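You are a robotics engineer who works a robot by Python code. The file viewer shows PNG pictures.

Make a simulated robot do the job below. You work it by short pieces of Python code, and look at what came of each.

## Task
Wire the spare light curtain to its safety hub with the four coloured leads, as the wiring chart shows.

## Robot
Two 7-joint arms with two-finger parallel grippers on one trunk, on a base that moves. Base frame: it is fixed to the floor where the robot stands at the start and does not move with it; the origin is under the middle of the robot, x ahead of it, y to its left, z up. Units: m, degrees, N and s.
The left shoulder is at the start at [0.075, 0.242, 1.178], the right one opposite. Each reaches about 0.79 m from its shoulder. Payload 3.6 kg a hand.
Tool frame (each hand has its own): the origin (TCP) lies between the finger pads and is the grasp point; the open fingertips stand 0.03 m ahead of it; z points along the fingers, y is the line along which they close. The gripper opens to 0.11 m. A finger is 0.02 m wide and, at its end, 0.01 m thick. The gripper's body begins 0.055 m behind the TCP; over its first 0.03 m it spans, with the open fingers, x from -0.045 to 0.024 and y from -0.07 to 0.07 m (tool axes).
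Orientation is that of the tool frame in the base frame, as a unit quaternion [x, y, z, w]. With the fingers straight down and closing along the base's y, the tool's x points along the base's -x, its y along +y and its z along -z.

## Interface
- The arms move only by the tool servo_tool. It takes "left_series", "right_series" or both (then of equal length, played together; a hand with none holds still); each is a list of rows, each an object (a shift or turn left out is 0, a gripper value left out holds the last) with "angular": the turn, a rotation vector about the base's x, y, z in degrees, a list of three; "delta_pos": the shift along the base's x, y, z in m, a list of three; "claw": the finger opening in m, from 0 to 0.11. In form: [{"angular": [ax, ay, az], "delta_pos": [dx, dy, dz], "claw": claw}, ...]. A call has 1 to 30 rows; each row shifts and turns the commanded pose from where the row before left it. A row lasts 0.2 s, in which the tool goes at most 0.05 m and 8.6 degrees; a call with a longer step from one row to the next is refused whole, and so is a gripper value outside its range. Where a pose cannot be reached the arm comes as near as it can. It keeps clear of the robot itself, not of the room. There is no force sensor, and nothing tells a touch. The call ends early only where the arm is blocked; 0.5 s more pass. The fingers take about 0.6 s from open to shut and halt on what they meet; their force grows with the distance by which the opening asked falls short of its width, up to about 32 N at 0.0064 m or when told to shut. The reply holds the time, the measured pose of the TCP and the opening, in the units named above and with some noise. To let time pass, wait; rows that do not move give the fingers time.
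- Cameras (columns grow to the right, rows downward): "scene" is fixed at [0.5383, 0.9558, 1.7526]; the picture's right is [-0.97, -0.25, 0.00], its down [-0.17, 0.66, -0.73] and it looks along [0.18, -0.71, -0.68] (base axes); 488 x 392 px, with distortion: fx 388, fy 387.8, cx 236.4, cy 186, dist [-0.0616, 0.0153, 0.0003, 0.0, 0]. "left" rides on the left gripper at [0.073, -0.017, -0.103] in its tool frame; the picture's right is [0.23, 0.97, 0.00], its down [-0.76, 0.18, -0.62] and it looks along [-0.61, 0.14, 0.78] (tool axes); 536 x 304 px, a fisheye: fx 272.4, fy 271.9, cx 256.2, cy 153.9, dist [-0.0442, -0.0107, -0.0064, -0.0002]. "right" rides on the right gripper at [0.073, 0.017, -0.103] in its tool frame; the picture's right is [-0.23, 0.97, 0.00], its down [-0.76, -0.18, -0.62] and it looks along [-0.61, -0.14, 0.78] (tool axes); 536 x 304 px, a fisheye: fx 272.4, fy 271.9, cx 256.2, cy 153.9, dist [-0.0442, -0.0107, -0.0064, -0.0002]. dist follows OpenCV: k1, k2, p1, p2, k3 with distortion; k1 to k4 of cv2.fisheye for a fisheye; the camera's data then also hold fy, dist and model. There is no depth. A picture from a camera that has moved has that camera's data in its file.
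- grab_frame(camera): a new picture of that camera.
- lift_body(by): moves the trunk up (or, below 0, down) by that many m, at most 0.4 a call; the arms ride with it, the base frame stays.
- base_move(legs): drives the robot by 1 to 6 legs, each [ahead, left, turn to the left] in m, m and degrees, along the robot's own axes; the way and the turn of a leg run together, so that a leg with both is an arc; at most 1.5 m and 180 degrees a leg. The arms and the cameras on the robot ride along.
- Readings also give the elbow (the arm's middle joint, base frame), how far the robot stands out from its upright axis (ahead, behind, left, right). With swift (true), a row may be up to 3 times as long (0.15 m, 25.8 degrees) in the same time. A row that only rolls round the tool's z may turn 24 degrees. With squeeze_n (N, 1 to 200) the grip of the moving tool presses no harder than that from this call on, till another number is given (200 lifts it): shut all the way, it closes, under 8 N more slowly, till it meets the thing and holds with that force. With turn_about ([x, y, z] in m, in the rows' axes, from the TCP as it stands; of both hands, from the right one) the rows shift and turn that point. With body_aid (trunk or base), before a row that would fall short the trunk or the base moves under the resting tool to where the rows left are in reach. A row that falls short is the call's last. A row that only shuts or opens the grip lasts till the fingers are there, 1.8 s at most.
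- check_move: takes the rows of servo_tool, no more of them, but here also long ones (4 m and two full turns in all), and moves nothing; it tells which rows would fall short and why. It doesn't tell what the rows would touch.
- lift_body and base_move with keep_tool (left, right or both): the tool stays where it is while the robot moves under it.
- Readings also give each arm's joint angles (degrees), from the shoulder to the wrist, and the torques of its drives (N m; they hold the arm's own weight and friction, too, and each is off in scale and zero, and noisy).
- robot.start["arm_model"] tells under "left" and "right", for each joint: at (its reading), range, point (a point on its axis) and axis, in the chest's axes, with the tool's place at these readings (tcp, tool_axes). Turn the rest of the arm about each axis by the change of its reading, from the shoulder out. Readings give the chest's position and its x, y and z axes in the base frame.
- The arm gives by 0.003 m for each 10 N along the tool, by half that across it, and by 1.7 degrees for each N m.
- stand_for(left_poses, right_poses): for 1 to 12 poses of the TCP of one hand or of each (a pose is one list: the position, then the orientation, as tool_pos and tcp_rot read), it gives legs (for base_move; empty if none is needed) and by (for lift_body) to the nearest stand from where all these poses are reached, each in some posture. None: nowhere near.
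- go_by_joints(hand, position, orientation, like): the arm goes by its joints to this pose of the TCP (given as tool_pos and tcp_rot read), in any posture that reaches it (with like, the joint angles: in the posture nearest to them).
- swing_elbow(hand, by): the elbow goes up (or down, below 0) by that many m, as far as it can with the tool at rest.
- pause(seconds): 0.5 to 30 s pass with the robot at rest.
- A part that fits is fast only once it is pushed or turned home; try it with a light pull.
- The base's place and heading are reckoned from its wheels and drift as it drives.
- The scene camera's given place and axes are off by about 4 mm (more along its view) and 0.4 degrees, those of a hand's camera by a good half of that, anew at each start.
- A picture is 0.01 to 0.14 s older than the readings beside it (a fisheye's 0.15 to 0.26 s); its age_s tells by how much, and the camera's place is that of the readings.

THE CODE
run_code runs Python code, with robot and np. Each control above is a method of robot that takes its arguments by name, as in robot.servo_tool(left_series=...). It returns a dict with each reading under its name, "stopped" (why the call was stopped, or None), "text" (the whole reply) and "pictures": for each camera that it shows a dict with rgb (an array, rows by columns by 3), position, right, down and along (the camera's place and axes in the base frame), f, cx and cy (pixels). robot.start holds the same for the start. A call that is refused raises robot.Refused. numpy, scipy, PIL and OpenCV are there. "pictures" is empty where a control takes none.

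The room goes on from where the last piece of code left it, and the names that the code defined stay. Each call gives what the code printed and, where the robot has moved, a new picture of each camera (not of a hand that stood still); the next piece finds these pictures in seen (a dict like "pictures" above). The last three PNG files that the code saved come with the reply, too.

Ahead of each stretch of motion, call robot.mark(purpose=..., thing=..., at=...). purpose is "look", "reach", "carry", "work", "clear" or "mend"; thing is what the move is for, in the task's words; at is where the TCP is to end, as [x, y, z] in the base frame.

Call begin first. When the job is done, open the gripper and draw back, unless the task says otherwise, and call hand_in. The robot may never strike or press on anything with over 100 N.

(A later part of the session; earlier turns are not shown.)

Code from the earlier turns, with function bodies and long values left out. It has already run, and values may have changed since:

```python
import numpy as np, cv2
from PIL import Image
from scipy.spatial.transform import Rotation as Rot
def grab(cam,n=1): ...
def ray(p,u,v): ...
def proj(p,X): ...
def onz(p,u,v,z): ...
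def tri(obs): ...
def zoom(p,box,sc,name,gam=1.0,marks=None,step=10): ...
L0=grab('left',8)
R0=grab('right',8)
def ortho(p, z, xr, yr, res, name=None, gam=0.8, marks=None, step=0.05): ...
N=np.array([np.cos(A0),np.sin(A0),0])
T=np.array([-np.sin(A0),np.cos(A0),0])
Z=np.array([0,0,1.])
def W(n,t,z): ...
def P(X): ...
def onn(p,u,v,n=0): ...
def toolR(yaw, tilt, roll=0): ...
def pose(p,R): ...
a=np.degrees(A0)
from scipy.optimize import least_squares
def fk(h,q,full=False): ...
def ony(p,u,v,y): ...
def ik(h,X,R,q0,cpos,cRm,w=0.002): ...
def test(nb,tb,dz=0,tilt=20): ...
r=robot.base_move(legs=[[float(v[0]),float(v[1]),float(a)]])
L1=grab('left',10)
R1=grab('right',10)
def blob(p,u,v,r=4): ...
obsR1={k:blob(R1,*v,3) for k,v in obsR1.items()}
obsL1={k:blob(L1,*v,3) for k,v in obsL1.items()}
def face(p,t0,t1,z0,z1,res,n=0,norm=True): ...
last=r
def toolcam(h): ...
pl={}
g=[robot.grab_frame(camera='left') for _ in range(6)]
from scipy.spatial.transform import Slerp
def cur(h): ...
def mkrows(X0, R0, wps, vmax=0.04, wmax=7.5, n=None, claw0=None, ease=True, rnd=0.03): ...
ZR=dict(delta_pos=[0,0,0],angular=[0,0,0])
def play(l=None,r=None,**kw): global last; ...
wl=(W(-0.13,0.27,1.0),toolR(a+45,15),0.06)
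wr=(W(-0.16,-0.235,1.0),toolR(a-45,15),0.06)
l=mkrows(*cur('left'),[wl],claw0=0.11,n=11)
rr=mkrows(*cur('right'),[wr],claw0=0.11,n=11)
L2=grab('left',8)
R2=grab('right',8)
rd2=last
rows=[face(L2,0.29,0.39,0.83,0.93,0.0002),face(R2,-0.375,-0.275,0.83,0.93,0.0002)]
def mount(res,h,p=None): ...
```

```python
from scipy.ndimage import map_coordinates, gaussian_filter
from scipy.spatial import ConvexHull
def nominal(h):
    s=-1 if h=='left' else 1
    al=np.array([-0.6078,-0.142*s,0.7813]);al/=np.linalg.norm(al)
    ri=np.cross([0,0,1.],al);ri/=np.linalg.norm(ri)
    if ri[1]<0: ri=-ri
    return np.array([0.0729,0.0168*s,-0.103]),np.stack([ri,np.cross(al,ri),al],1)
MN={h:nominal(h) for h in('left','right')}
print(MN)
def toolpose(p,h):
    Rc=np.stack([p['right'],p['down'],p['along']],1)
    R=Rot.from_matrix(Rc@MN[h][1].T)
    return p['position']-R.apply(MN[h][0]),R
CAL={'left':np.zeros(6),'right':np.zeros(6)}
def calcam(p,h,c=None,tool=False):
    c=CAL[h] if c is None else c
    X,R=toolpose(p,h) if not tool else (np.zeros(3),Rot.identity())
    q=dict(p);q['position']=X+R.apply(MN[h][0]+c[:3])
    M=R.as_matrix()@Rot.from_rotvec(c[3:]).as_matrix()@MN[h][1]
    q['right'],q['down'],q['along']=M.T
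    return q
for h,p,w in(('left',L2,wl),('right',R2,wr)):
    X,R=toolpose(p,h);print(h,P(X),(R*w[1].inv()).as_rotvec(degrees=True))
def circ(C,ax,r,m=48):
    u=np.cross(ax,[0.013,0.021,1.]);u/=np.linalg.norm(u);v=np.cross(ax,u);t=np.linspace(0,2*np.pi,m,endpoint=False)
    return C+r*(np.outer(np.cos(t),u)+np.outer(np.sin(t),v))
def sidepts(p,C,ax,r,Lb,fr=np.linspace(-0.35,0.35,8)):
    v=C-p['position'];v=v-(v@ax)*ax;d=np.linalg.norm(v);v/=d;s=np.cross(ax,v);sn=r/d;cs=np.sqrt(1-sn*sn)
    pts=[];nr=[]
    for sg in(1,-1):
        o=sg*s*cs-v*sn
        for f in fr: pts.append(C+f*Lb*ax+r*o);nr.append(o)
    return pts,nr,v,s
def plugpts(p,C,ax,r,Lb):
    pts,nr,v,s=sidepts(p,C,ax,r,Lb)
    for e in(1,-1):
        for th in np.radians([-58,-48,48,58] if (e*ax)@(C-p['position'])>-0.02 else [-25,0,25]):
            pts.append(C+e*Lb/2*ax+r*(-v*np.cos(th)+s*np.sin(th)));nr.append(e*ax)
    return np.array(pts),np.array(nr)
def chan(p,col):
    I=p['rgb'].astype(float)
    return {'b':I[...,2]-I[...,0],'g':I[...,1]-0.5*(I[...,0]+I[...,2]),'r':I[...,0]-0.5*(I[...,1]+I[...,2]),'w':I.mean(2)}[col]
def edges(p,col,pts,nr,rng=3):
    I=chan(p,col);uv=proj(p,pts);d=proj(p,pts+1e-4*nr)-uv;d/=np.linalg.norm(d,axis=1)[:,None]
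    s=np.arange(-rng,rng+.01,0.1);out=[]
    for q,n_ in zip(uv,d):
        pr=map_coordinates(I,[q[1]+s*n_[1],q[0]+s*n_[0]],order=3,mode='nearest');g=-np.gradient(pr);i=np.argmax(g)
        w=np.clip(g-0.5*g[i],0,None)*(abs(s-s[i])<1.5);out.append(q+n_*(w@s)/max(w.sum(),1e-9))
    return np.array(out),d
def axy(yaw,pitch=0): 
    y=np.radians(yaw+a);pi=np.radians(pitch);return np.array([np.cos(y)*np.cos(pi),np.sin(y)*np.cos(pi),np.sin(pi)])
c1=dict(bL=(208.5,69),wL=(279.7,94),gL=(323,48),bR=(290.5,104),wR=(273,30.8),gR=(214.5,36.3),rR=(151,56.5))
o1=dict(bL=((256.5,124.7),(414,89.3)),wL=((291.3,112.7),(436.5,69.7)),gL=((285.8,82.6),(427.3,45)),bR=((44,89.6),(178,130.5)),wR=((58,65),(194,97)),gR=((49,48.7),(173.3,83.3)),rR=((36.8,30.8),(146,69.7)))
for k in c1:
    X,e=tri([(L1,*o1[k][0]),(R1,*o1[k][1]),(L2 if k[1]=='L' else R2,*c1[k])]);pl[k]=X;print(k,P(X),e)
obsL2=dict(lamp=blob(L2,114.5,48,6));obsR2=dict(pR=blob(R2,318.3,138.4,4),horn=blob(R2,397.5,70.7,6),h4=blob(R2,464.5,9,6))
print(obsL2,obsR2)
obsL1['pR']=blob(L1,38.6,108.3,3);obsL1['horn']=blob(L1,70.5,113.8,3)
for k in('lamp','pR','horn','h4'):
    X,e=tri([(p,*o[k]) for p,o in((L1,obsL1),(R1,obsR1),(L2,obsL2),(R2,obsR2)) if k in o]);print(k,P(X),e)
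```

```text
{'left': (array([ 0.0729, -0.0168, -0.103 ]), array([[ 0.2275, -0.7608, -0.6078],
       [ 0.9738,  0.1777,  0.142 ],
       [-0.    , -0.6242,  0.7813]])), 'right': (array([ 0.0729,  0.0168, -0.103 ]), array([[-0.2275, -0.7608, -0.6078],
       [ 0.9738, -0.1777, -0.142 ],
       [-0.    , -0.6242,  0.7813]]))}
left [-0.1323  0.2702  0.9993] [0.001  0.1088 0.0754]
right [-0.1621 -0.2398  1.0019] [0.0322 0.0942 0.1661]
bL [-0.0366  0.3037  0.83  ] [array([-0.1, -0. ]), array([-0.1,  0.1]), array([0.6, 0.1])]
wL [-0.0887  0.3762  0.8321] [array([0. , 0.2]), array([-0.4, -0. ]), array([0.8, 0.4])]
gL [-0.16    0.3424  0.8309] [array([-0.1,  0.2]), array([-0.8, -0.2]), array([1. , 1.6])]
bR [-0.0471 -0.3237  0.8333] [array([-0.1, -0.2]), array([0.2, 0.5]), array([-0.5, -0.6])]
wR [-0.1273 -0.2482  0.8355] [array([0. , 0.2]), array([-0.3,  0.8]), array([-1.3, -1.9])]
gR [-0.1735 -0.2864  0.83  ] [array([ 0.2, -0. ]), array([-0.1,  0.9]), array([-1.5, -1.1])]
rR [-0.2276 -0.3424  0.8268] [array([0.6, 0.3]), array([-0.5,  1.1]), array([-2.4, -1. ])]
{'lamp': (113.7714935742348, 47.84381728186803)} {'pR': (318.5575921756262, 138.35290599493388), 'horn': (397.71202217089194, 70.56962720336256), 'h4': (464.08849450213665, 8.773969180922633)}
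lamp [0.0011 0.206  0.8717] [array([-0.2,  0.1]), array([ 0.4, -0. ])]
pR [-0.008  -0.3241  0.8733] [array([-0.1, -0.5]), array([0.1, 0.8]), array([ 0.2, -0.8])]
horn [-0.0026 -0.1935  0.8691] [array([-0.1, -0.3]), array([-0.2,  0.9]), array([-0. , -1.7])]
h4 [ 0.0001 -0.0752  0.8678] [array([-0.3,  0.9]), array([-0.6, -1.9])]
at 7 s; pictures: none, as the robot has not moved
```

```python
SK=['pL','lamp','h1','h2','h3','h4','horn','pR']
views=[dict(p=L1,h='left',s=obsL1,pl=['bL','wL','gL','bR','wR','gR','rR']),dict(p=R1,h='right',s=obsR1,pl=['bL','wL','gL','wR','gR','rR']),
       dict(p=L2,h='left',s=obsL2,pl=['bL','wL','gL']),dict(p=R2,h='right',s=obsR2,pl=['bR','wR','gR','rR'])]
PK=['bL','wL','gL','bR','wR','gR','rR']
st=dict(zc=0.832,r=0.008,Lb=0.03,zs=0.87,n0=-0.001,sl=0.012,
        ts=np.array([0.341,0.206,0.087,0.033,-0.021,-0.075,-0.193,-0.326]),
        pl=np.array([[*P(pl[k])[:2],y] for k,y in zip(PK,(90,92,90,-90,-95,-90,-73))]))
def pack(): return np.r_[CAL['left'],CAL['right'],st['zc'],st['r'],st['Lb'],st['zs'],st['n0'],st['sl'],st['ts'],(st['pl']*[1,1,0.001]).ravel()]
def unpack(x):
    return {'left':x[:6],'right':x[6:12]},dict(zc=x[12],r=x[13],Lb=x[14],zs=x[15],n0=x[16],sl=x[17],ts=x[18:26],pl=x[26:].reshape(-1,3)/[1,1,0.001])
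def sock(k,s=None):
    s=s or st;t=s['ts'][SK.index(k)];return W(s['n0']+s['sl']*t,t,s['zs'])
def plugpose(k,s=None):
    s=s or st;n,t,y=s['pl'][PK.index(k)];return W(n,t,s['zc']),axy(y)
def ba(it=4,verbose=True):
    global CAL,st
    for _ in range(it):
        E=[]
        for v in views:
            q=calcam(v['p'],v['h'])
            for k in v['pl']:
                pts,nr=plugpts(q,*plugpose(k),st['r'],st['Lb']);E.append(edges(q,k[0],pts,nr,2.5))
        def f(x,det=False):
            c,s=unpack(x);res=[];i=0;D={}
            for j,v in enumerate(views):
                q=calcam(v['p'],v['h'],c[v['h']])
                for k,uv in v['s'].items():
                    e=proj(q,sock(k,s))-uv;res+=list(e/0.2);D[(j,k)]=np.round(e,2)
                for k in v['pl']:
                    pts,nr=plugpts(q,*plugpose(k,s),s['r'],s['Lb']);e=((proj(q,pts)-E[i][0])*E[i][1]).sum(1);res+=list(e/0.7);i+=1;D[(j,k)]=np.round([e[:8].mean(),e[8:16].mean(),e[16:].std()],2)
            for h in c: res+=list(c[h][:3]/0.002)+list(c[h][3:]/0.004)
            return D if det else np.array(res)
        sol=least_squares(f,pack(),loss='soft_l1',x_scale=0.001)
        CAL,st=unpack(sol.x)
    sd=np.sqrt(np.diag(np.linalg.inv(sol.jac.T@sol.jac)))
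    if verbose:
        for k,e in f(sol.x,True).items(): print(k,e,end='; ')
        print()
    print(CAL);print(st);print('sd',sd[:20])
ba()
for h,pp in(('right',((354.5,76.2),(355.5,105),(164.5,115),(176,140.5))),('left',((159.3,78.3),(157.8,108),(353,116.5),(340,141.5)))):
    q=calcam(R1,h,tool=True)
    for uv in pp: print(h,onz(q,*uv,0.03))
```

```text
(0, 'h1') [-0.03 -0.04]; (0, 'lamp') [0.17 0.08]; (0, 'pL') [-0.03  0.05]; (0, 'pR') [ 0.03 -0.04]; (0, 'horn') [-0.06 -0.  ]; (0, 'bL') [0.04 0.06 0.1 ]; (0, 'wL') [ 0.02 -0.03  0.12]; (0, 'gL') [ 0.05 -0.02  0.21]; (0, 'bR') [-0.04 -0.03  0.14]; (0, 'wR') [-0.09 -0.03  0.1 ]; (0, 'gR') [ 0.03 -0.11  0.23]; (0, 'rR') [-0.14 -0.13  0.28]; (1, 'pR') [0.01 0.09]; (1, 'horn') [ 0.06 -0.03]; (1, 'h4') [-0.02  0.02]; (1, 'h3') [0.01 0.06]; (1, 'h2') [0.   0.01]; (1, 'h1') [0.05 0.06]; (1, 'pL') [ 0.02 -0.06]; (1, 'bL') [0.06 0.11 0.06]; (1, 'wL') [0.04 0.02 0.14]; (1, 'gL') [ 0.05 -0.1   0.13]; (1, 'wR') [ 0.02 -0.01  0.16]; (1, 'gR') [0.06 0.   0.08]; (1, 'rR') [-0.04  0.06  0.13]; (2, 'lamp') [ 0.01 -0.12]; (2, 'bL') [0.08 0.05 0.15]; (2, 'wL') [-0.13 -0.1   0.46]; (2, 'gL') [-0.01  0.08  0.19]; (3, 'pR') [-0.06 -0.07]; (3, 'horn') [-0.02 -0.  ]; (3, 'h4') [0.08 0.06]; (3, 'bR') [0.15 0.15 0.15]; (3, 'wR') [-0.15 -0.16  0.1 ]; (3, 'gR') [0.02 0.1  0.13]; (3, 'rR') [-0.04 -0.09  0.15]; 
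{'left': array([ 0.0008, -0.001 ,  0.0002,  0.0012, -0.0033,  0.0016]), 'right': array([ 0.0009, -0.0007, -0.003 ,  0.0049, -0.0035, -0.0015])}
{'zc': np.float64(0.8280996933140834), 'r': np.float64(0.007887846175156562), 'Lb': np.float64(0.03167589757359392), 'zs': np.float64(0.8707834128283335), 'n0': np.float64(0.0007280591439996961), 'sl': np.float64(0.01188084425170635), 'ts': array([ 0.3389,  0.2045,  0.0852,  0.0313, -0.0226, -0.0768, -0.1956, -0.3306]), 'pl': array([[ -0.0342,   0.3014,  88.9058],
       [ -0.0859,   0.3749,  85.6775],
       [ -0.1584,   0.3395,  88.4146],
       [ -0.0426,  -0.3283, -91.1128],
       [ -0.1229,  -0.2536, -92.9385],
       [ -0.1724,  -0.2898, -91.3581],
       [ -0.2281,  -0.3438, -77.8183]])}
sd [0.0009 0.0015 0.0017 0.0017 0.0017 0.0015 0.0009 0.0013 0.0017 0.0019 0.0013 0.0016 0.002  0.0001 0.0003 0.0019 0.001  0.0024 0.0011 0.001 ]
right [0.0093 0.0568 0.03  ]
right [-0.0096  0.0565  0.03  ]
right [ 0.009  -0.0563  0.03  ]
right [-0.0107 -0.0566  0.03  ]
left [ 0.0094 -0.0576  0.03  ]
left [-0.0099 -0.0575  0.03  ]
left [0.0104 0.0555 0.03  ]
left [-0.0087  0.0548  0.03  ]
at 7 s; pictures: none, as the robot has not moved
```

```python
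def ftip(h,w):
    q=calcam(R1,h,tool=True)
    return proj(q,np.array([[x,s*w/2,z] for s in(1,-1) for x in(0.01,-0.01) for z in(0.03,0.02)]))
A=[zoom(R0,(345,65,395,115),12,None,0.7,ftip('right',0.11)),zoom(R0,(135,100,185,150),12,None,0.7,ftip('right',0.11))]
B=[zoom(R2,(300,70,350,120),12,None,0.7,ftip('right',0.06)),zoom(R2,(170,95,220,145),12,None,0.7,ftip('right',0.06))]
Image.fromarray(np.vstack([np.hstack(A),np.hstack(B)])).save('a.png')
A=[zoom(L0,(125,65,175,115),12,None,0.7,ftip('left',0.11)),zoom(L1,(330,105,380,155),12,None,0.7,ftip('left',0.11))]
B=[zoom(L2,(170,70,220,120),12,None,0.7,ftip('left',0.06)),zoom(L2,(295,95,345,145),12,None,0.7,ftip('left',0.06))]
Image.fromarray(np.vstack([np.hstack(A),np.hstack(B)])).save('b.png')
```

```text
at 7 s; pictures: a.png, b.png
```

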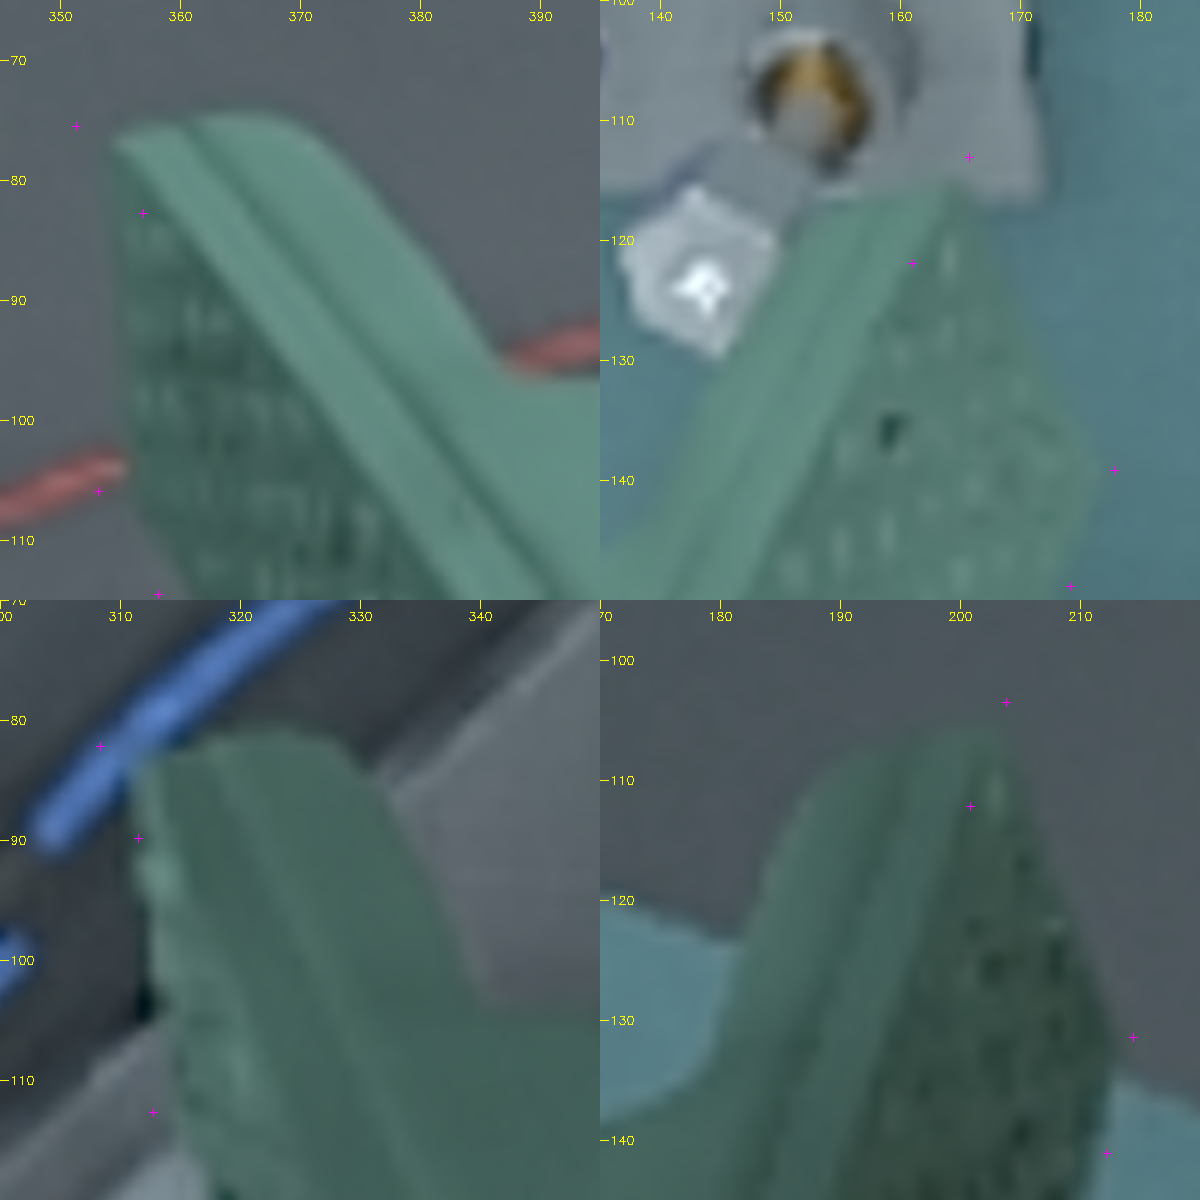

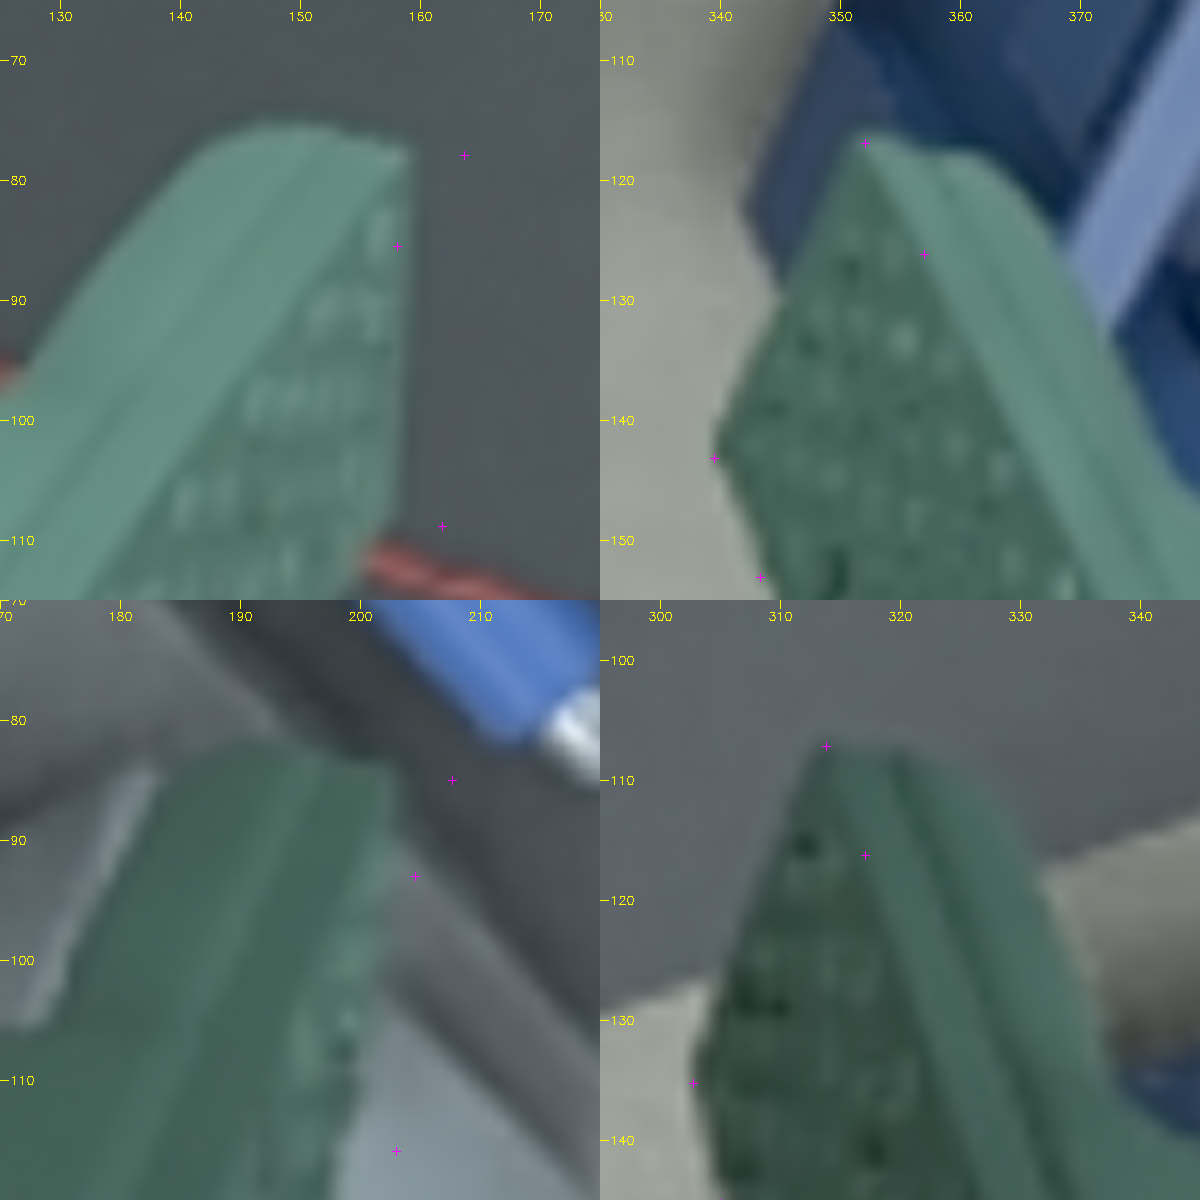

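```python
FING=[('right',0.1099,1,1,(354.4,76.3)),('right',0.1099,1,-1,(355.6,106.3)),('right',0.1099,-1,1,(164.3,114.8)),('right',0.1099,-1,-1,(176.7,139.5)),
('right',0.06,1,1,(311.0,83.3)),('right',0.06,-1,1,(202.8,105.3)),('right',0.06,-1,-1,(213.2,132.5)),
('left',0.1099,-1,1,(159.4,77.4)),('left',0.1099,-1,-1,(157.8,108)),('left',0.1099,1,1,(351.6,115.7)),('left',0.1099,1,-1,(339.4,142.3)),
('left',0.06,-1,1,(203.1,83.7)),('left',0.06,1,1,(313.3,106.8)),('left',0.06,1,-1,(302.7,134.3))]
st['fg']=np.array([0.0095,0.0013,0.03]);st['dn']=np.zeros(8)
def pack(): return np.r_[CAL['left'],CAL['right'],st['zc'],st['r'],st['Lb'],st['zs'],st['n0'],st['sl'],st['ts'],st['fg'],(st['pl']*[1,1,0.001]).ravel()]
def unpack(x):
    return {'left':x[:6],'right':x[6:12]},dict(zc=x[12],r=x[13],Lb=x[14],zs=x[15],n0=x[16],sl=x[17],ts=x[18:26],fg=x[26:29],pl=x[29:].reshape(-1,3)/[1,1,0.001])
def ba(it=3,verbose=True):
    global CAL,st
    for _ in range(it):
        E=[]
        for v in views:
            q=calcam(v['p'],v['h'])
            for k in v['pl']:
                pts,nr=plugpts(q,*plugpose(k),st['r'],st['Lb']);E.append(edges(q,k[0],pts,nr,2.5))
        def f(x,det=False):
            c,s=unpack(x);res=[];i=0;D={}
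            for j,v in enumerate(views):
                q=calcam(v['p'],v['h'],c[v['h']])
                for k,uv in v['s'].items():
                    e=proj(q,sock(k,s))-uv;res+=list(e/0.2);D[(j,k)]=np.round(e,2)
                for k in v['pl']:
                    pts,nr=plugpts(q,*plugpose(k,s),s['r'],s['Lb']);e=((proj(q,pts)-E[i][0])*E[i][1]).sum(1);res+=list(e/0.7);i+=1;D[(j,k)]=np.round([e[:8].mean(),e[8:16].mean(),e[16:].std()],2)
            qq={h:calcam(R1,h,c[h],tool=True) for h in c}
            for j,(h,w,sy,sx,uv) in enumerate(FING):
                e=proj(qq[h],np.array([sx*s['fg'][0],sy*(w/2+s['fg'][1]),s['fg'][2]]))-uv;res+=list(e/0.4);D[('f',j)]=np.round(e,1)
            res.append((s['fg'][2]-0.03)/0.0005)
            for h in c: res+=list(c[h][:3]/0.002)+list(c[h][3:]/0.004)
            return D if det else np.array(res)
        sol=least_squares(f,pack(),loss='soft_l1',x_scale=0.001)
        CAL,st=unpack(sol.x)
    sd=np.sqrt(np.diag(np.linalg.inv(sol.jac.T@sol.jac)))
    for k,e in f(sol.x,True).items():
        if verbose or k[0]==len(views)-1 or (k[0]!='f' and np.abs(e).max()>0.4): print(k,e,end='; ')
    print()
    print(CAL);print({k:np.round(v,4) for k,v in st.items()});print('sd',sd[:20])
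ba()
```

```text
(0, 'h1') [-0.09 -0.04]; (0, 'lamp') [0.16 0.1 ]; (0, 'pL') [-0.02  0.08]; (0, 'pR') [ 0.06 -0.06]; (0, 'horn') [-0.09 -0.02]; (0, 'bL') [0.05 0.05 0.09]; (0, 'wL') [ 0.07 -0.07  0.13]; (0, 'gL') [ 0.15 -0.11  0.2 ]; (0, 'bR') [-0.04 -0.04  0.14]; (0, 'wR') [-0.09 -0.04  0.08]; (0, 'gR') [ 0.05 -0.15  0.22]; (0, 'rR') [-0.05 -0.24  0.25]; (1, 'pR') [-0.04  0.11]; (1, 'horn') [ 0.05 -0.01]; (1, 'h4') [0.01 0.02]; (1, 'h3') [0.01 0.07]; (1, 'h2') [0.   0.02]; (1, 'h1') [0.11 0.06]; (1, 'pL') [-0.   -0.05]; (1, 'bL') [0.08 0.09 0.1 ]; (1, 'wL') [0.05 0.   0.13]; (1, 'gL') [ 0.05 -0.1   0.13]; (1, 'wR') [ 0.02 -0.    0.15]; (1, 'gR') [ 0.07 -0.    0.1 ]; (1, 'rR') [-0.02  0.05  0.14]; (2, 'lamp') [ 0.05 -0.2 ]; (2, 'bL') [0.05 0.06 0.14]; (2, 'wL') [-0.16 -0.08  0.47]; (2, 'gL') [-0.06  0.11  0.18]; (3, 'pR') [-0.06 -0.1 ]; (3, 'horn') [-0.   -0.01]; (3, 'h4') [0.09 0.1 ]; (3, 'bR') [0.15 0.16 0.15]; (3, 'wR') [-0.14 -0.15  0.1 ]; (3, 'gR') [0.01 0.12 0.14]; (3, 'rR') [-0.08 -0.04  0.19]; ('f', 0) [-0.4  0.3]; ('f', 1) [-0.1  0. ]; ('f', 2) [ 0.5 -0.2]; ('f', 3) [0.  0.6]; ('f', 4) [ 0.3 -0.2]; ('f', 5) [-0.1 -0.1]; ('f', 6) [-0.1 -0.1]; ('f', 7) [ 0.1 -0.4]; ('f', 8) [ 0.1 -0.7]; ('f', 9) [0.1 0.9]; ('f', 10) [-0.   0.1]; ('f', 11) [-0.1  0.2]; ('f', 12) [0.2 0. ]; ('f', 13) [-0.   0.2]; 
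{'left': array([ 0.0003,  0.0006, -0.0002,  0.0023, -0.0013,  0.002 ]), 'right': array([ 0.0016, -0.0012, -0.0028,  0.0036, -0.0035, -0.0025])}
{'zc': np.float64(0.8282), 'r': np.float64(0.0079), 'Lb': np.float64(0.0316), 'zs': np.float64(0.8705), 'n0': np.float64(0.0003), 'sl': np.float64(0.0117), 'ts': array([ 0.3398,  0.2054,  0.086 ,  0.0319, -0.0221, -0.0763, -0.1952, -0.3302]), 'fg': array([0.0098, 0.0012, 0.03  ]), 'pl': array([[ -0.0351,   0.3022,  88.977 ],
       [ -0.0868,   0.3757,  85.6998],
       [ -0.1593,   0.3403,  88.3644],
       [ -0.0433,  -0.3277, -91.0733],
       [ -0.1235,  -0.2531, -92.8832],
       [ -0.173 ,  -0.2893, -91.3107],
       [ -0.2285,  -0.3432, -77.864 ]])}
sd [0.0003 0.0002 0.0005 0.0006 0.0006 0.0006 0.0002 0.0002 0.0005 0.0005 0.0005 0.0006 0.0009 0.0001 0.0003 0.0009 0.0007 0.0008 0.0006 0.0004]
at 7 s; pictures: none, as the robot has not moved
```

```python
cL1,cR1,cL2,cR2=calcam(L1,'left'),calcam(R1,'right'),calcam(L2,'left'),calcam(R2,'right')
def orthoP(p,z,nr,tr,res,name=None,gam=0.8,marks=None,step=0.02):
    q=dict(p);q['position']=P(p['position'])
    for k in('right','down','along'):q[k]=np.array([p[k]@N,p[k]@T,p[k][2]])
    return ortho(q,z,nr,tr,res,name,gam,marks,step)
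orthoP(cL2,0.824,(-0.2,0.03),(0.18,0.44),0.00025,'a.png')
X,e=tri([(cR1,230.5,180.3),(cL1,56,146),(cR2,447,141)]);print('horn top',P(X),e,P(onz(cR1,230.5,171,X[2])))
print('plate',P(tri([(cL1,292.7,141),(cR1,440.5,94.5),(cL2,237.5,127)])[0]))
print('box top',P(tri([(cL1,284.5,166),(cR1,449,116.5),(cL2,209.5,174.5)])[0]))
print('box bottom',P(tri([(cL1,228.8,133.7),(cL2,150,52)])[0]))
```

```text
horn top [ 0.0399 -0.1972  0.9576] [array([ 0.8, -1.4]), array([ 0.7, -0.1]), array([-0.9,  5.3])] [ 0.016  -0.1916  0.9576]
plate [-0.0059  0.4038  0.8263]
box top [0.0074 0.3787 0.9149]
box bottom [-0.0046  0.241   0.8438]
at 7 s; pictures: a.png
```

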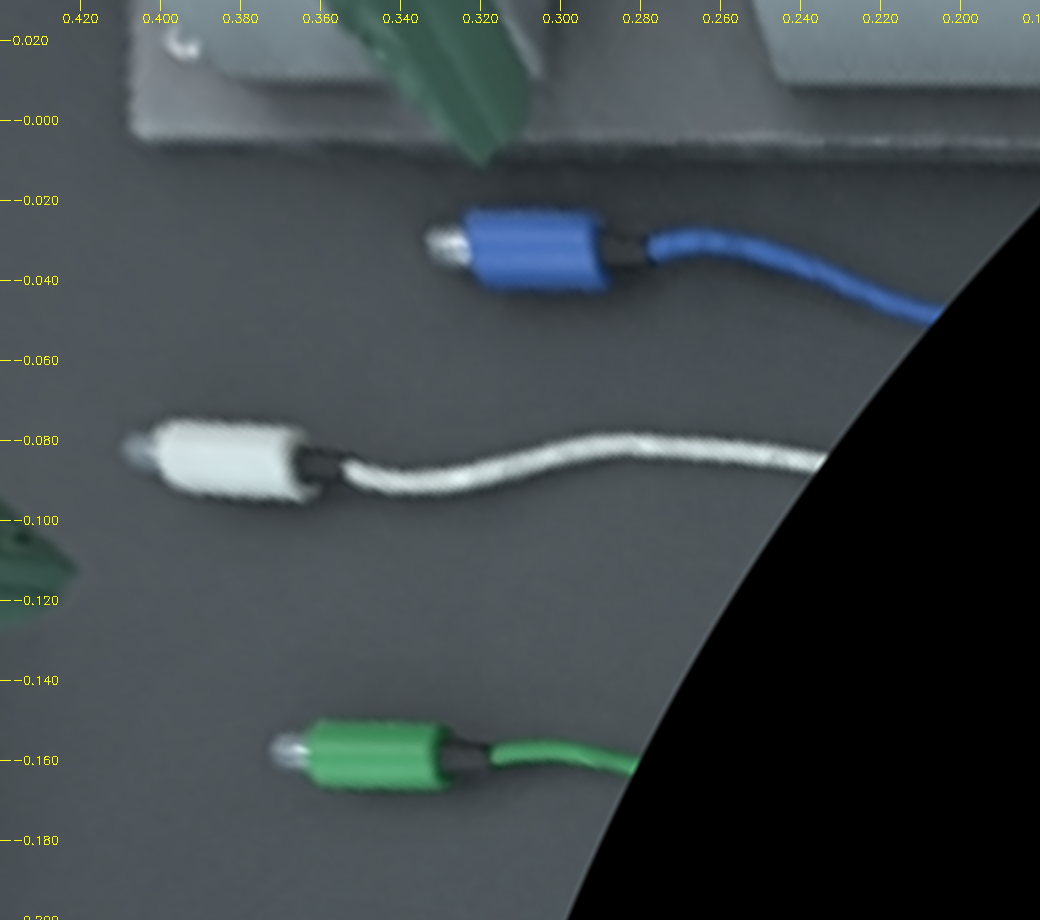

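```python
TH=16.;DEL=0.0042
def grasp(k,back=0.002,C=None,yaw=None):
    if C is None: C,_=plugpose(k);yaw=st['pl'][PK.index(k)][2]
    R=toolR(a+yaw,TH);zt=R.apply([0,0,1.])
    return C-back*axy(yaw)-(0.03-DEL)*zt,R,zt
def cur(h):
    return toolpose(robot.grab_frame(camera=h)['pictures'][h],h)
def err(h,X,R):
    Xc,Rc=cur(h);e=P(Xc)-P(X);print(h,'err mm',np.round(e*1000,1),'deg',np.round((Rc*R.inv()).as_rotvec(degrees=True),2))
gl=grasp('wL');gr=grasp('wR')
hl=(gl[0]-0.04*gl[2],gl[1],0.036);hr=(gr[0]-0.04*gr[2],gr[1],0.036)
l=mkrows(*cur('left'),[hl],claw0=0.06,n=8);rr=mkrows(*cur('right'),[hr],claw0=0.06,n=8)
print(robot.check_move(left_series=l,right_series=rr)['text'])
robot.mark(purpose='reach',thing="white lead's plugs",at=[float(x) for x in gr[0]])
play(l,rr)
err('left',*hl[:2]);err('right',*hr[:2])
L3=grab('left',6);R3=grab('right',6)
views+=[dict(p=L3,h='left',s={},pl=['wL']),dict(p=R3,h='right',s={},pl=['wR'])]
def ov(p,h,C,ax,name,box=None,sc=8,extra=None):
    q=calcam(p,h);pts,_=plugpts(q,C,ax,st['r'],st['Lb']);m=proj(q,pts)
    if extra is not None: m=np.vstack([m,proj(q,extra)])
    c=proj(q,C)
    return zoom(p,box or (int(c[0])-60,int(c[1])-50,int(c[0])+60,int(c[1])+60),sc,name,0.8,m)
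ov(L3,'left',*plugpose('wL'),'a.png');ov(R3,'right',*plugpose('wR'),'b.png')
```

```text
every row is in reach
t 9.1 stopped None
left P [-0.0875  0.3546  0.8936] w 0.0355 q [99.6, 46.8, -110.3, 84.1, -129.9, 95.5, -82.2] tq [15.84, -0.2, 6.4, -0.61, -0.27, 0.03, -0.08]
right P [-0.1212 -0.2306  0.8894] w 0.0359 q [96.6, 32.7, -106.2, 90.7, -133.0, 105.1, -60.8] tq [17.2, -0.63, 5.96, -0.51, -0.02, 0.19, -0.13]
left err mm [ 1.6 -0.6  1.8] deg [ 0.15 -0.04  0.16]
right err mm [ 0.5  3.3 -1.3] deg [ 0.   -0.    0.08]
at 9 s; pictures: scene, right, left, a.png, b.png
```

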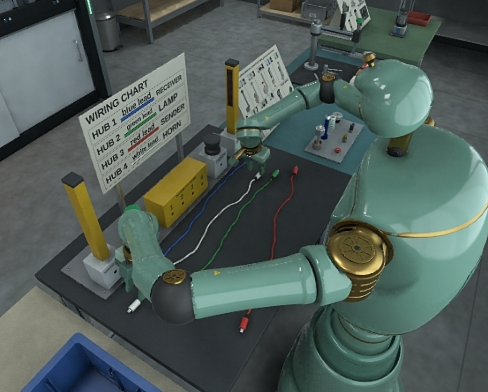

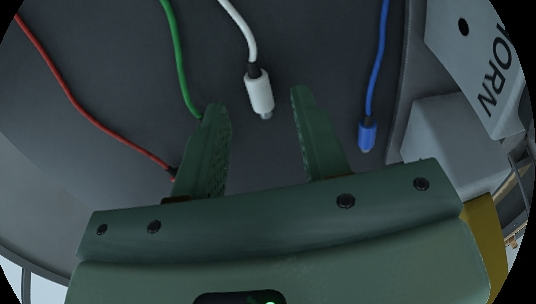

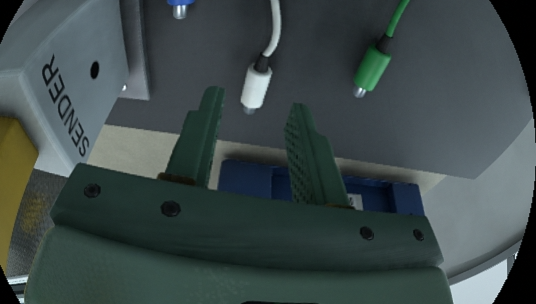

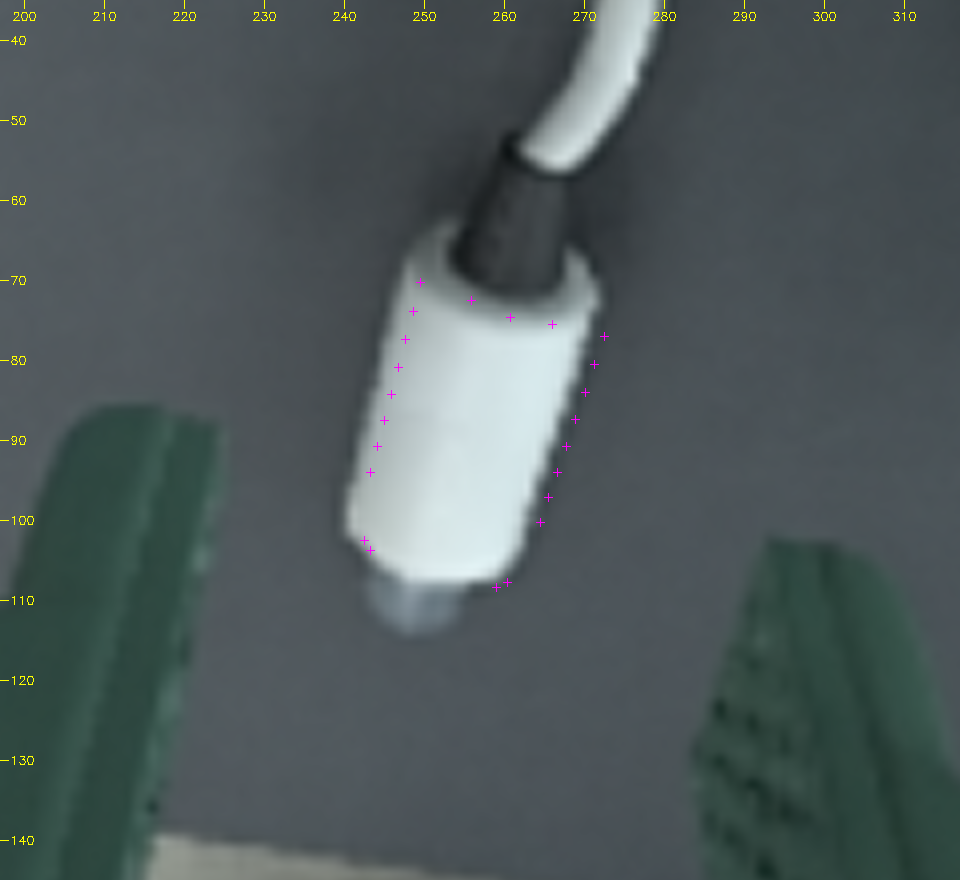

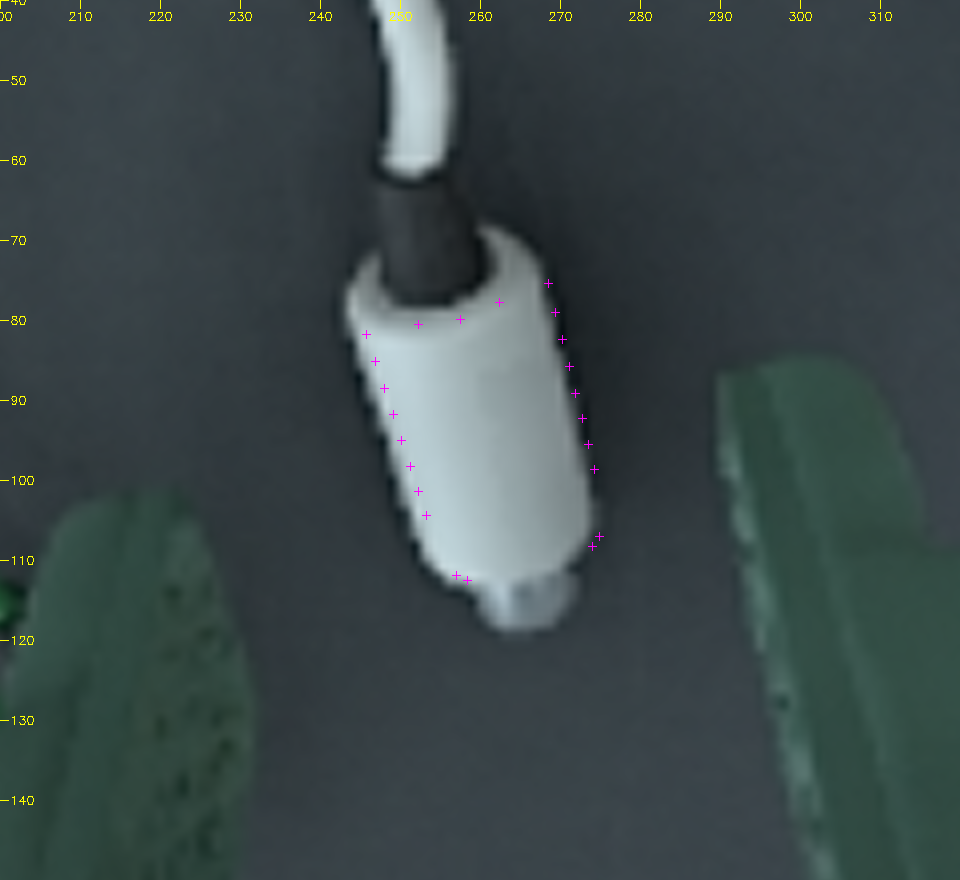

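```python
def addsock(p,h,keys,r=None):
    q=calcam(p,h);o={}
    for k in keys:
        uv=proj(q,sock(k));rad=r or int(np.ceil(272*0.005/np.linalg.norm(sock(k)-q['position'])*1.3))+2
        b=blob(p,*uv,rad);o[k]=blob(p,*b,rad);print(k,'pred',uv,'seen',np.round(o[k],2))
    return o
views[-2]['s']=addsock(L3,'left',['pL']);views[-1]['s']=addsock(R3,'right',['horn'])
views[-2]['pl']=['wL','gL'];views[-1]['pl']=['wR','bR']
ba()
print(last['chest position'],last['chest axes'],last['robot x, y, heading'],rd2['chest position'],rd2['robot x, y, heading'])
```

```text
pL pred [96.0925 69.8962] seen [94.27 69.72]
horn pred [462.3493  26.7407] seen [463.03  26.59]
(0, 'h1') [-0.09 -0.03]; (0, 'lamp') [0.38 0.15]; (0, 'pL') [0.1 0.1]; (0, 'pR') [ 0.06 -0.02]; (0, 'horn') [-0.08  0.01]; (0, 'bL') [ 0.19 -0.07  0.27]; (0, 'wL') [ 0.09 -0.07  0.24]; (0, 'gL') [ 0.2  -0.15  0.08]; (0, 'bR') [-0.07 -0.    0.16]; (0, 'wR') [-0.3   0.19  0.16]; (0, 'gR') [ 0.09 -0.18  0.21]; (0, 'rR') [-0.02 -0.27  0.25]; (1, 'pR') [-0.01  0.18]; (1, 'horn') [0.09 0.05]; (1, 'h4') [-0.03  0.11]; (1, 'h3') [0.02 0.15]; (1, 'h2') [0.02 0.1 ]; (1, 'h1') [0.12 0.14]; (1, 'pL') [0.05 0.02]; (1, 'bL') [0.11 0.08 0.17]; (1, 'wL') [-0.06  0.13  0.14]; (1, 'gL') [-0.03 -0.    0.13]; (1, 'wR') [-0.17  0.21  0.18]; (1, 'gR') [ 0.15 -0.07  0.11]; (1, 'rR') [0.04 0.01 0.17]; (2, 'lamp') [-0.35  0.05]; (2, 'bL') [0.01 0.13 0.27]; (2, 'wL') [-0.55  0.33  0.71]; (2, 'gL') [-0.43  0.51  0.41]; (3, 'pR') [-0.06 -0.08]; (3, 'horn') [ 0.12 -0.08]; (3, 'h4') [0.15 0.09]; (3, 'bR') [-0.06  0.4   0.18]; (3, 'wR') [-0.84  0.6   0.4 ]; (3, 'gR') [-0.01  0.18  0.17]; (3, 'rR') [-0.1   0.01  0.22]; (4, 'pL') [ 0.23 -0.09]; (4, 'wL') [ 0.24 -0.23  0.72]; (4, 'gL') [ 0.36 -0.2   0.31]; (5, 'horn') [-0.42  0.05]; (5, 'wR') [ 0.29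 -0.95  0.73]; (5, 'bR') [ 0.05 -0.23  0.29]; ('f', 0) [-0.7  0.4]; ('f', 1) [-0.4  0.2]; ('f', 2) [0.5 0.1]; ('f', 3) [0.  0.9]; ('f', 4) [-0.1  0. ]; ('f', 5) [-0.1  0.1]; ('f', 6) [-0.1  0.2]; ('f', 7) [-0.2 -0.6]; ('f', 8) [-0.1 -0.8]; ('f', 9) [0.2 0.5]; ('f', 10) [ 0.1 -0.2]; ('f', 11) [-0.1 -0.1]; ('f', 12) [ 0.1 -0.4]; ('f', 13) [-0.1 -0.1]; 
{'left': array([-0.0001,  0.0008,  0.0004,  0.0023, -0.0019,  0.0033]), 'right': array([ 0.0015, -0.0011, -0.0024,  0.0035, -0.0037, -0.0016])}
{'zc': np.float64(0.8275), 'r': np.float64(0.0079), 'Lb': np.float64(0.0319), 'zs': np.float64(0.8705), 'n0': np.float64(0.0004), 'sl': np.float64(0.0128), 'ts': array([ 0.3397,  0.2056,  0.0858,  0.0317, -0.0222, -0.0765, -0.1951, -0.3301]), 'fg': array([0.0098, 0.0011, 0.03  ]), 'pl': array([[ -0.0345,   0.3026,  88.6816],
       [ -0.0857,   0.3759,  85.2897],
       [ -0.1584,   0.3407,  88.9812],
       [ -0.0432,  -0.3281, -91.7411],
       [ -0.1239,  -0.2528, -92.1113],
       [ -0.1728,  -0.2894, -91.2706],
       [ -0.2284,  -0.3433, -78.0341]])}
sd [0.0002 0.0002 0.0005 0.0005 0.0005 0.0005 0.0002 0.0002 0.0004 0.0005 0.0005 0.0005 0.0004 0.0001 0.0002 0.0006 0.0005 0.0006 0.0005 0.0004]
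[0.3561, 0.2858, 1.1804] [[0.9447, -0.2901, -0.1531], [0.2936, 0.9559, 0.0], [0.1463, -0.0449, 0.9882]] [0.3031, 0.2983, -17.2] [0.3561, 0.2858, 1.1804] [0.3031, 0.2983, -17.2]
at 9 s; pictures: none, as the robot has not moved
```

```python
def fitplug(p,h,col,C,yaw,show=None,it=4):
    q=calcam(p,h);x=np.r_[P(C)[:2],yaw*0.001]
    for _ in range(it):
        g=lambda x:plugpts(q,W(x[0],x[1],st['zc']),axy(x[2]*1000),0.008,0.032)
        E=edges(q,col,*g(x),3)
        sol=least_squares(lambda x:((proj(q,g(x)[0])-E[0])*E[1]).sum(1)/0.3,x,loss='soft_l1',x_scale=0.001);x=sol.x
    print('plug',col,x*[1,1,1000],'res',np.round(sol.fun*0.3,1))
    C=W(x[0],x[1],st['zc'])
    if show: ov(p,h,C,axy(x[2]*1000),show)
    return C,x[2]*1000
CwR,ywR=fitplug(R3,'right','w',plugpose('wR')[0],-92,'a.png')
CwL,ywL=fitplug(L3,'left','w',plugpose('wL')[0],85)
CMD={}
for h,p1,p2,p3,w,hh in(('left',L1,L2,L3,wl,hl),('right',R1,R2,R3,wr,hr)):
    X1,Q1=toolpose(p1,h);X2,Q2=toolpose(p2,h);X3,Q3=toolpose(p3,h)
    c2=X1+w[0]-np.array(r[h+'_tool_pos']);c3=c2+hh[0]-X2
    print(h,'track2',(X2-c2)*1000,'track3',(X3-c3)*1000, 'reading1-cam1',(np.array(r[h+'_tool_pos'])-X1)*1000)
```

```text
plug w [ -0.1243  -0.2525 -93.2453] res [-0.4  0.1 -0.4 -0.5 -0.1 -0.2  0.  -0.1 -0.1 -0.4 -0.2  0.1  0.1 -0.4 -0.4 -0.1 -0.3 -0.8 -0.4 -0.4 -1.  -0.3 -1. ]
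plug w [-0.0855  0.3756 85.7047] res [ 0.4  0.3  0.1 -0.1 -0.2 -0.1  0.3  0.3 -0.1 -0.1  0.3 -0.1  0.6  0.3  0.1  0.3 -0.3  0.3 -0.1 -0.8 -1.4 -0.6  1.2]
left track2 [-1.5426 -1.3702 -1.6893] track3 [-0.1997 -2.4141  0.093 ] reading1-cam1 [ 0.644  -2.2357 -1.0212]
right track2 [-2.5503 -2.8718  1.284 ] track3 [-1.1424  0.1492 -0.0037] reading1-cam1 [ 0.8506  1.0779 -0.5894]
at 9 s; pictures: a.png
```

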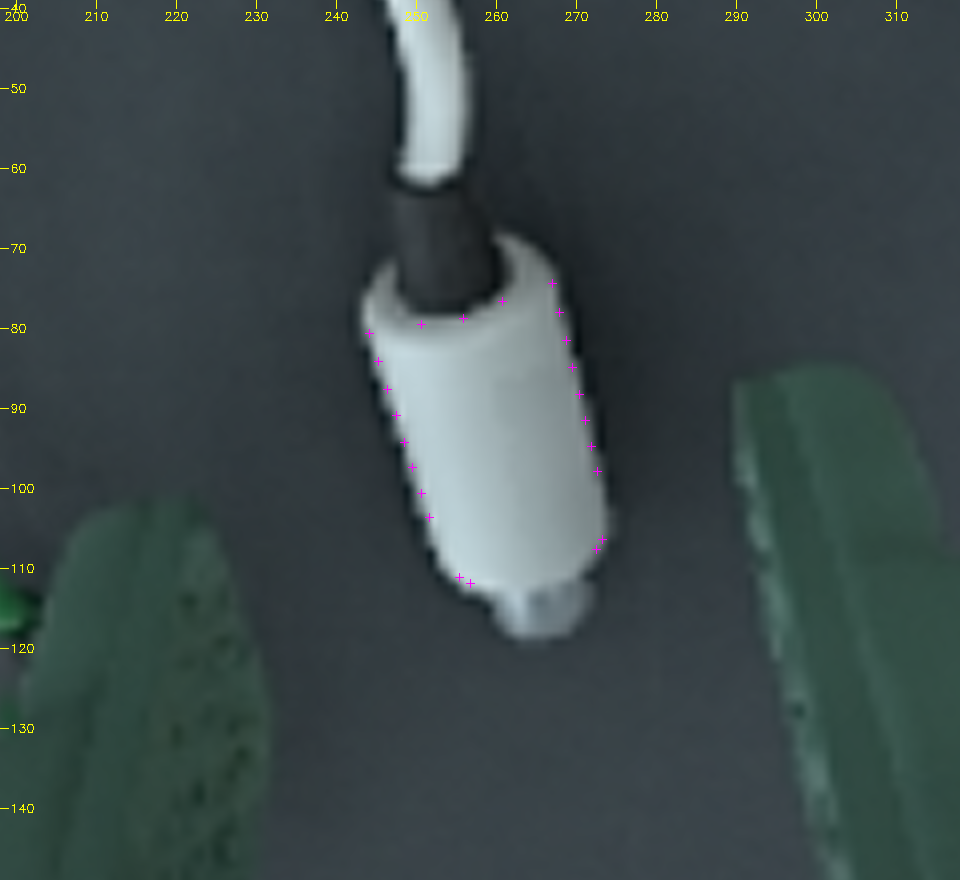

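```python
def plugpts(p,C,ax,r,Lb):
    pts,nr,v,s=sidepts(p,C,ax,r,Lb)
    for e in(1,-1):
        facing=(e*ax)@(C+e*Lb/2*ax-p['position'])<0
        for th in np.radians([-130,-118,118,130] if facing else [-60,-48,48,60]):
            o=(-v*np.cos(th)+s*np.sin(th))
            pts.append(C+e*Lb/2*ax+r*o);nr.append(e*ax*0.8+o*0.6)
    return np.array(pts),np.array(nr)
CwR,ywR=fitplug(R3,'right','w',CwR,ywR)
CwL,ywL=fitplug(L3,'left','w',CwL,ywL)
gr=grasp(None,C=CwR,yaw=ywR)
def go(h,wps,n=None,claw0=None,hold=0,vmax=0.04,other=None,**kw):
    rows=mkrows(*cur(h),wps,n=n,claw0=claw0,vmax=vmax)+[ZR]*hold
    if h=='left': play(rows,other,**kw)
    else: play(other,rows,**kw)
    err(h,*wps[-1][:2])
go('right',[(gr[0],gr[1],0.03)],n=5,claw0=0.036)
R4=grab('right',4)
fitplug(R4,'right','w',CwR,ywR,'a.png')
def low(h):
    X,R=cur(h);print('lowest finger corner above bench mm',1000*(min((X+R.apply([x,0,0.03]))[2] for x in(.01,-.01))-st['zc']+0.008))
low('right')
```

```text
plug w [ -0.1245  -0.2555 -93.6607] res [ 0.2 -0.4 -0.5 -0.1 -0.2 -0.1 -0.2 -0.1 -0.4 -0.2  0.1  0.1 -0.4 -0.2  0.  -0.4  1.3  2.   1.8  1.6  0.2  0.5  0.4  0.4]
plug w [-0.0854  0.3782 86.1688] res [ 0.6 -0.2 -0.   0.1  0.2  0.5  0.3 -0.1  0.1  0.2 -0.3  0.4  0.1  0.2  0.   0.   1.9  2.4  2.4  1.6  0.4  0.5  0.7  0.3]
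t 10.9 stopped None
right P [-0.123  -0.2468  0.8517] w 0.0307 q [91.4, 33.8, -105.6, 88.4, -135.9, 102.1, -60.1] tq [16.34, -0.16, 6.12, -0.1, -0.18, 0.13, -0.04]
right err mm [1.6 1.2 0.7] deg [-0.32  0.18 -0.17]
plug w [ -0.1229  -0.2527 -93.1977] res [-0.1 -0.  -0.4 -0.4  0.2 -0.1 -0.5  0.2 -0.1 -0.5  0.  -0.4  0.3  0.1 -0.1  0.1  1.4  2.4  2.4  2.1  0.3  0.1  0.8  0.7]
lowest finger corner above bench mm 1.9171562066712042
at 11 s; pictures: scene, right, a.png
```

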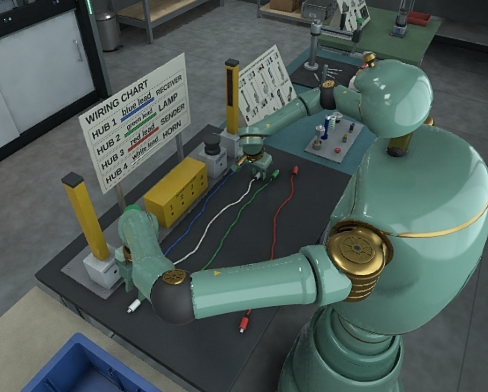

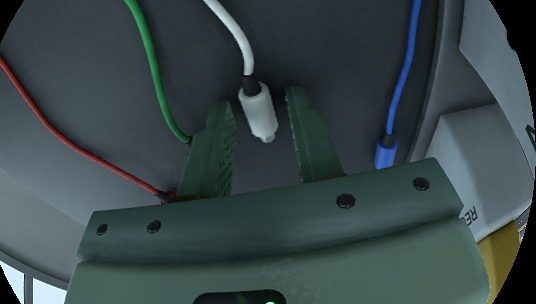

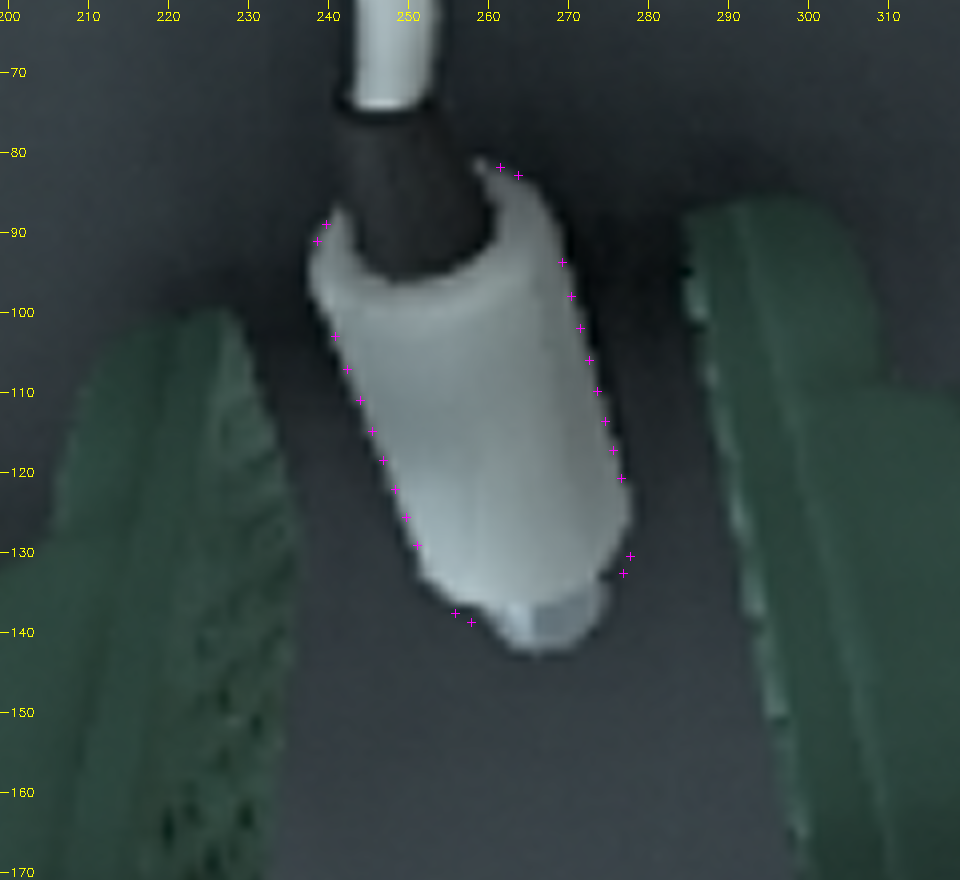

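```python
d=0.0015*T-0.0005*Z
play(None,[dict(delta_pos=[float(x) for x in d],angular=[0,0,0],claw=0.022),dict(delta_pos=[0,0,0],angular=[0,0,0],claw=0.0),ZR])
R5=grab('right',6);L5=grab('left',4)
print('right moved',(P(toolpose(R5,'right')[0])-P(toolpose(R4,'right')[0]))*1000)
print('left (still) moved',(P(toolpose(L5,'left')[0])-P(toolpose(L3,'left')[0]))*1000,(toolpose(L5,'left')[1]*toolpose(L3,'left')[1].inv()).as_rotvec(degrees=True))
addsock(L3,'left',['pL']);addsock(L5,'left',['pL'])
print(fitplug(L5,'left','w',CwL,ywL))
zoom(R5,(200,55,320,170),8,'a.png',0.7)
```

```text
t 11.8 stopped None
right P [-0.1224 -0.2457  0.8518] w 0.0145 q [91.3, 34.0, -105.5, 88.8, -136.1, 101.8, -59.5] tq [16.71, -0.38, 5.83, 0.15, -0.09, 0.07, -0.1]
right moved [-0.5681  0.0642 -0.3657]
left (still) moved [ 0.0288  0.0003 -0.0031] [-0.0011  0.0035 -0.0189]
pL pred [94.4932 69.6316] seen [94.27 69.72]
pL pred [94.5311 69.6834] seen [94.42 69.83]
plug w [-0.0854  0.3782 86.1761] res [ 0.6 -0.2  0.   0.1  0.2  0.5  0.1 -0.   0.3  0.1 -0.2  0.4  0.1  0.4 -0.  -0.   1.9  2.4  2.5  1.8  0.3  0.6  0.7  0.3]
(array([0.9422, 0.5124, 0.8275]), np.float64(86.17609110189525))
at 12 s; pictures: scene, right, a.png
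```

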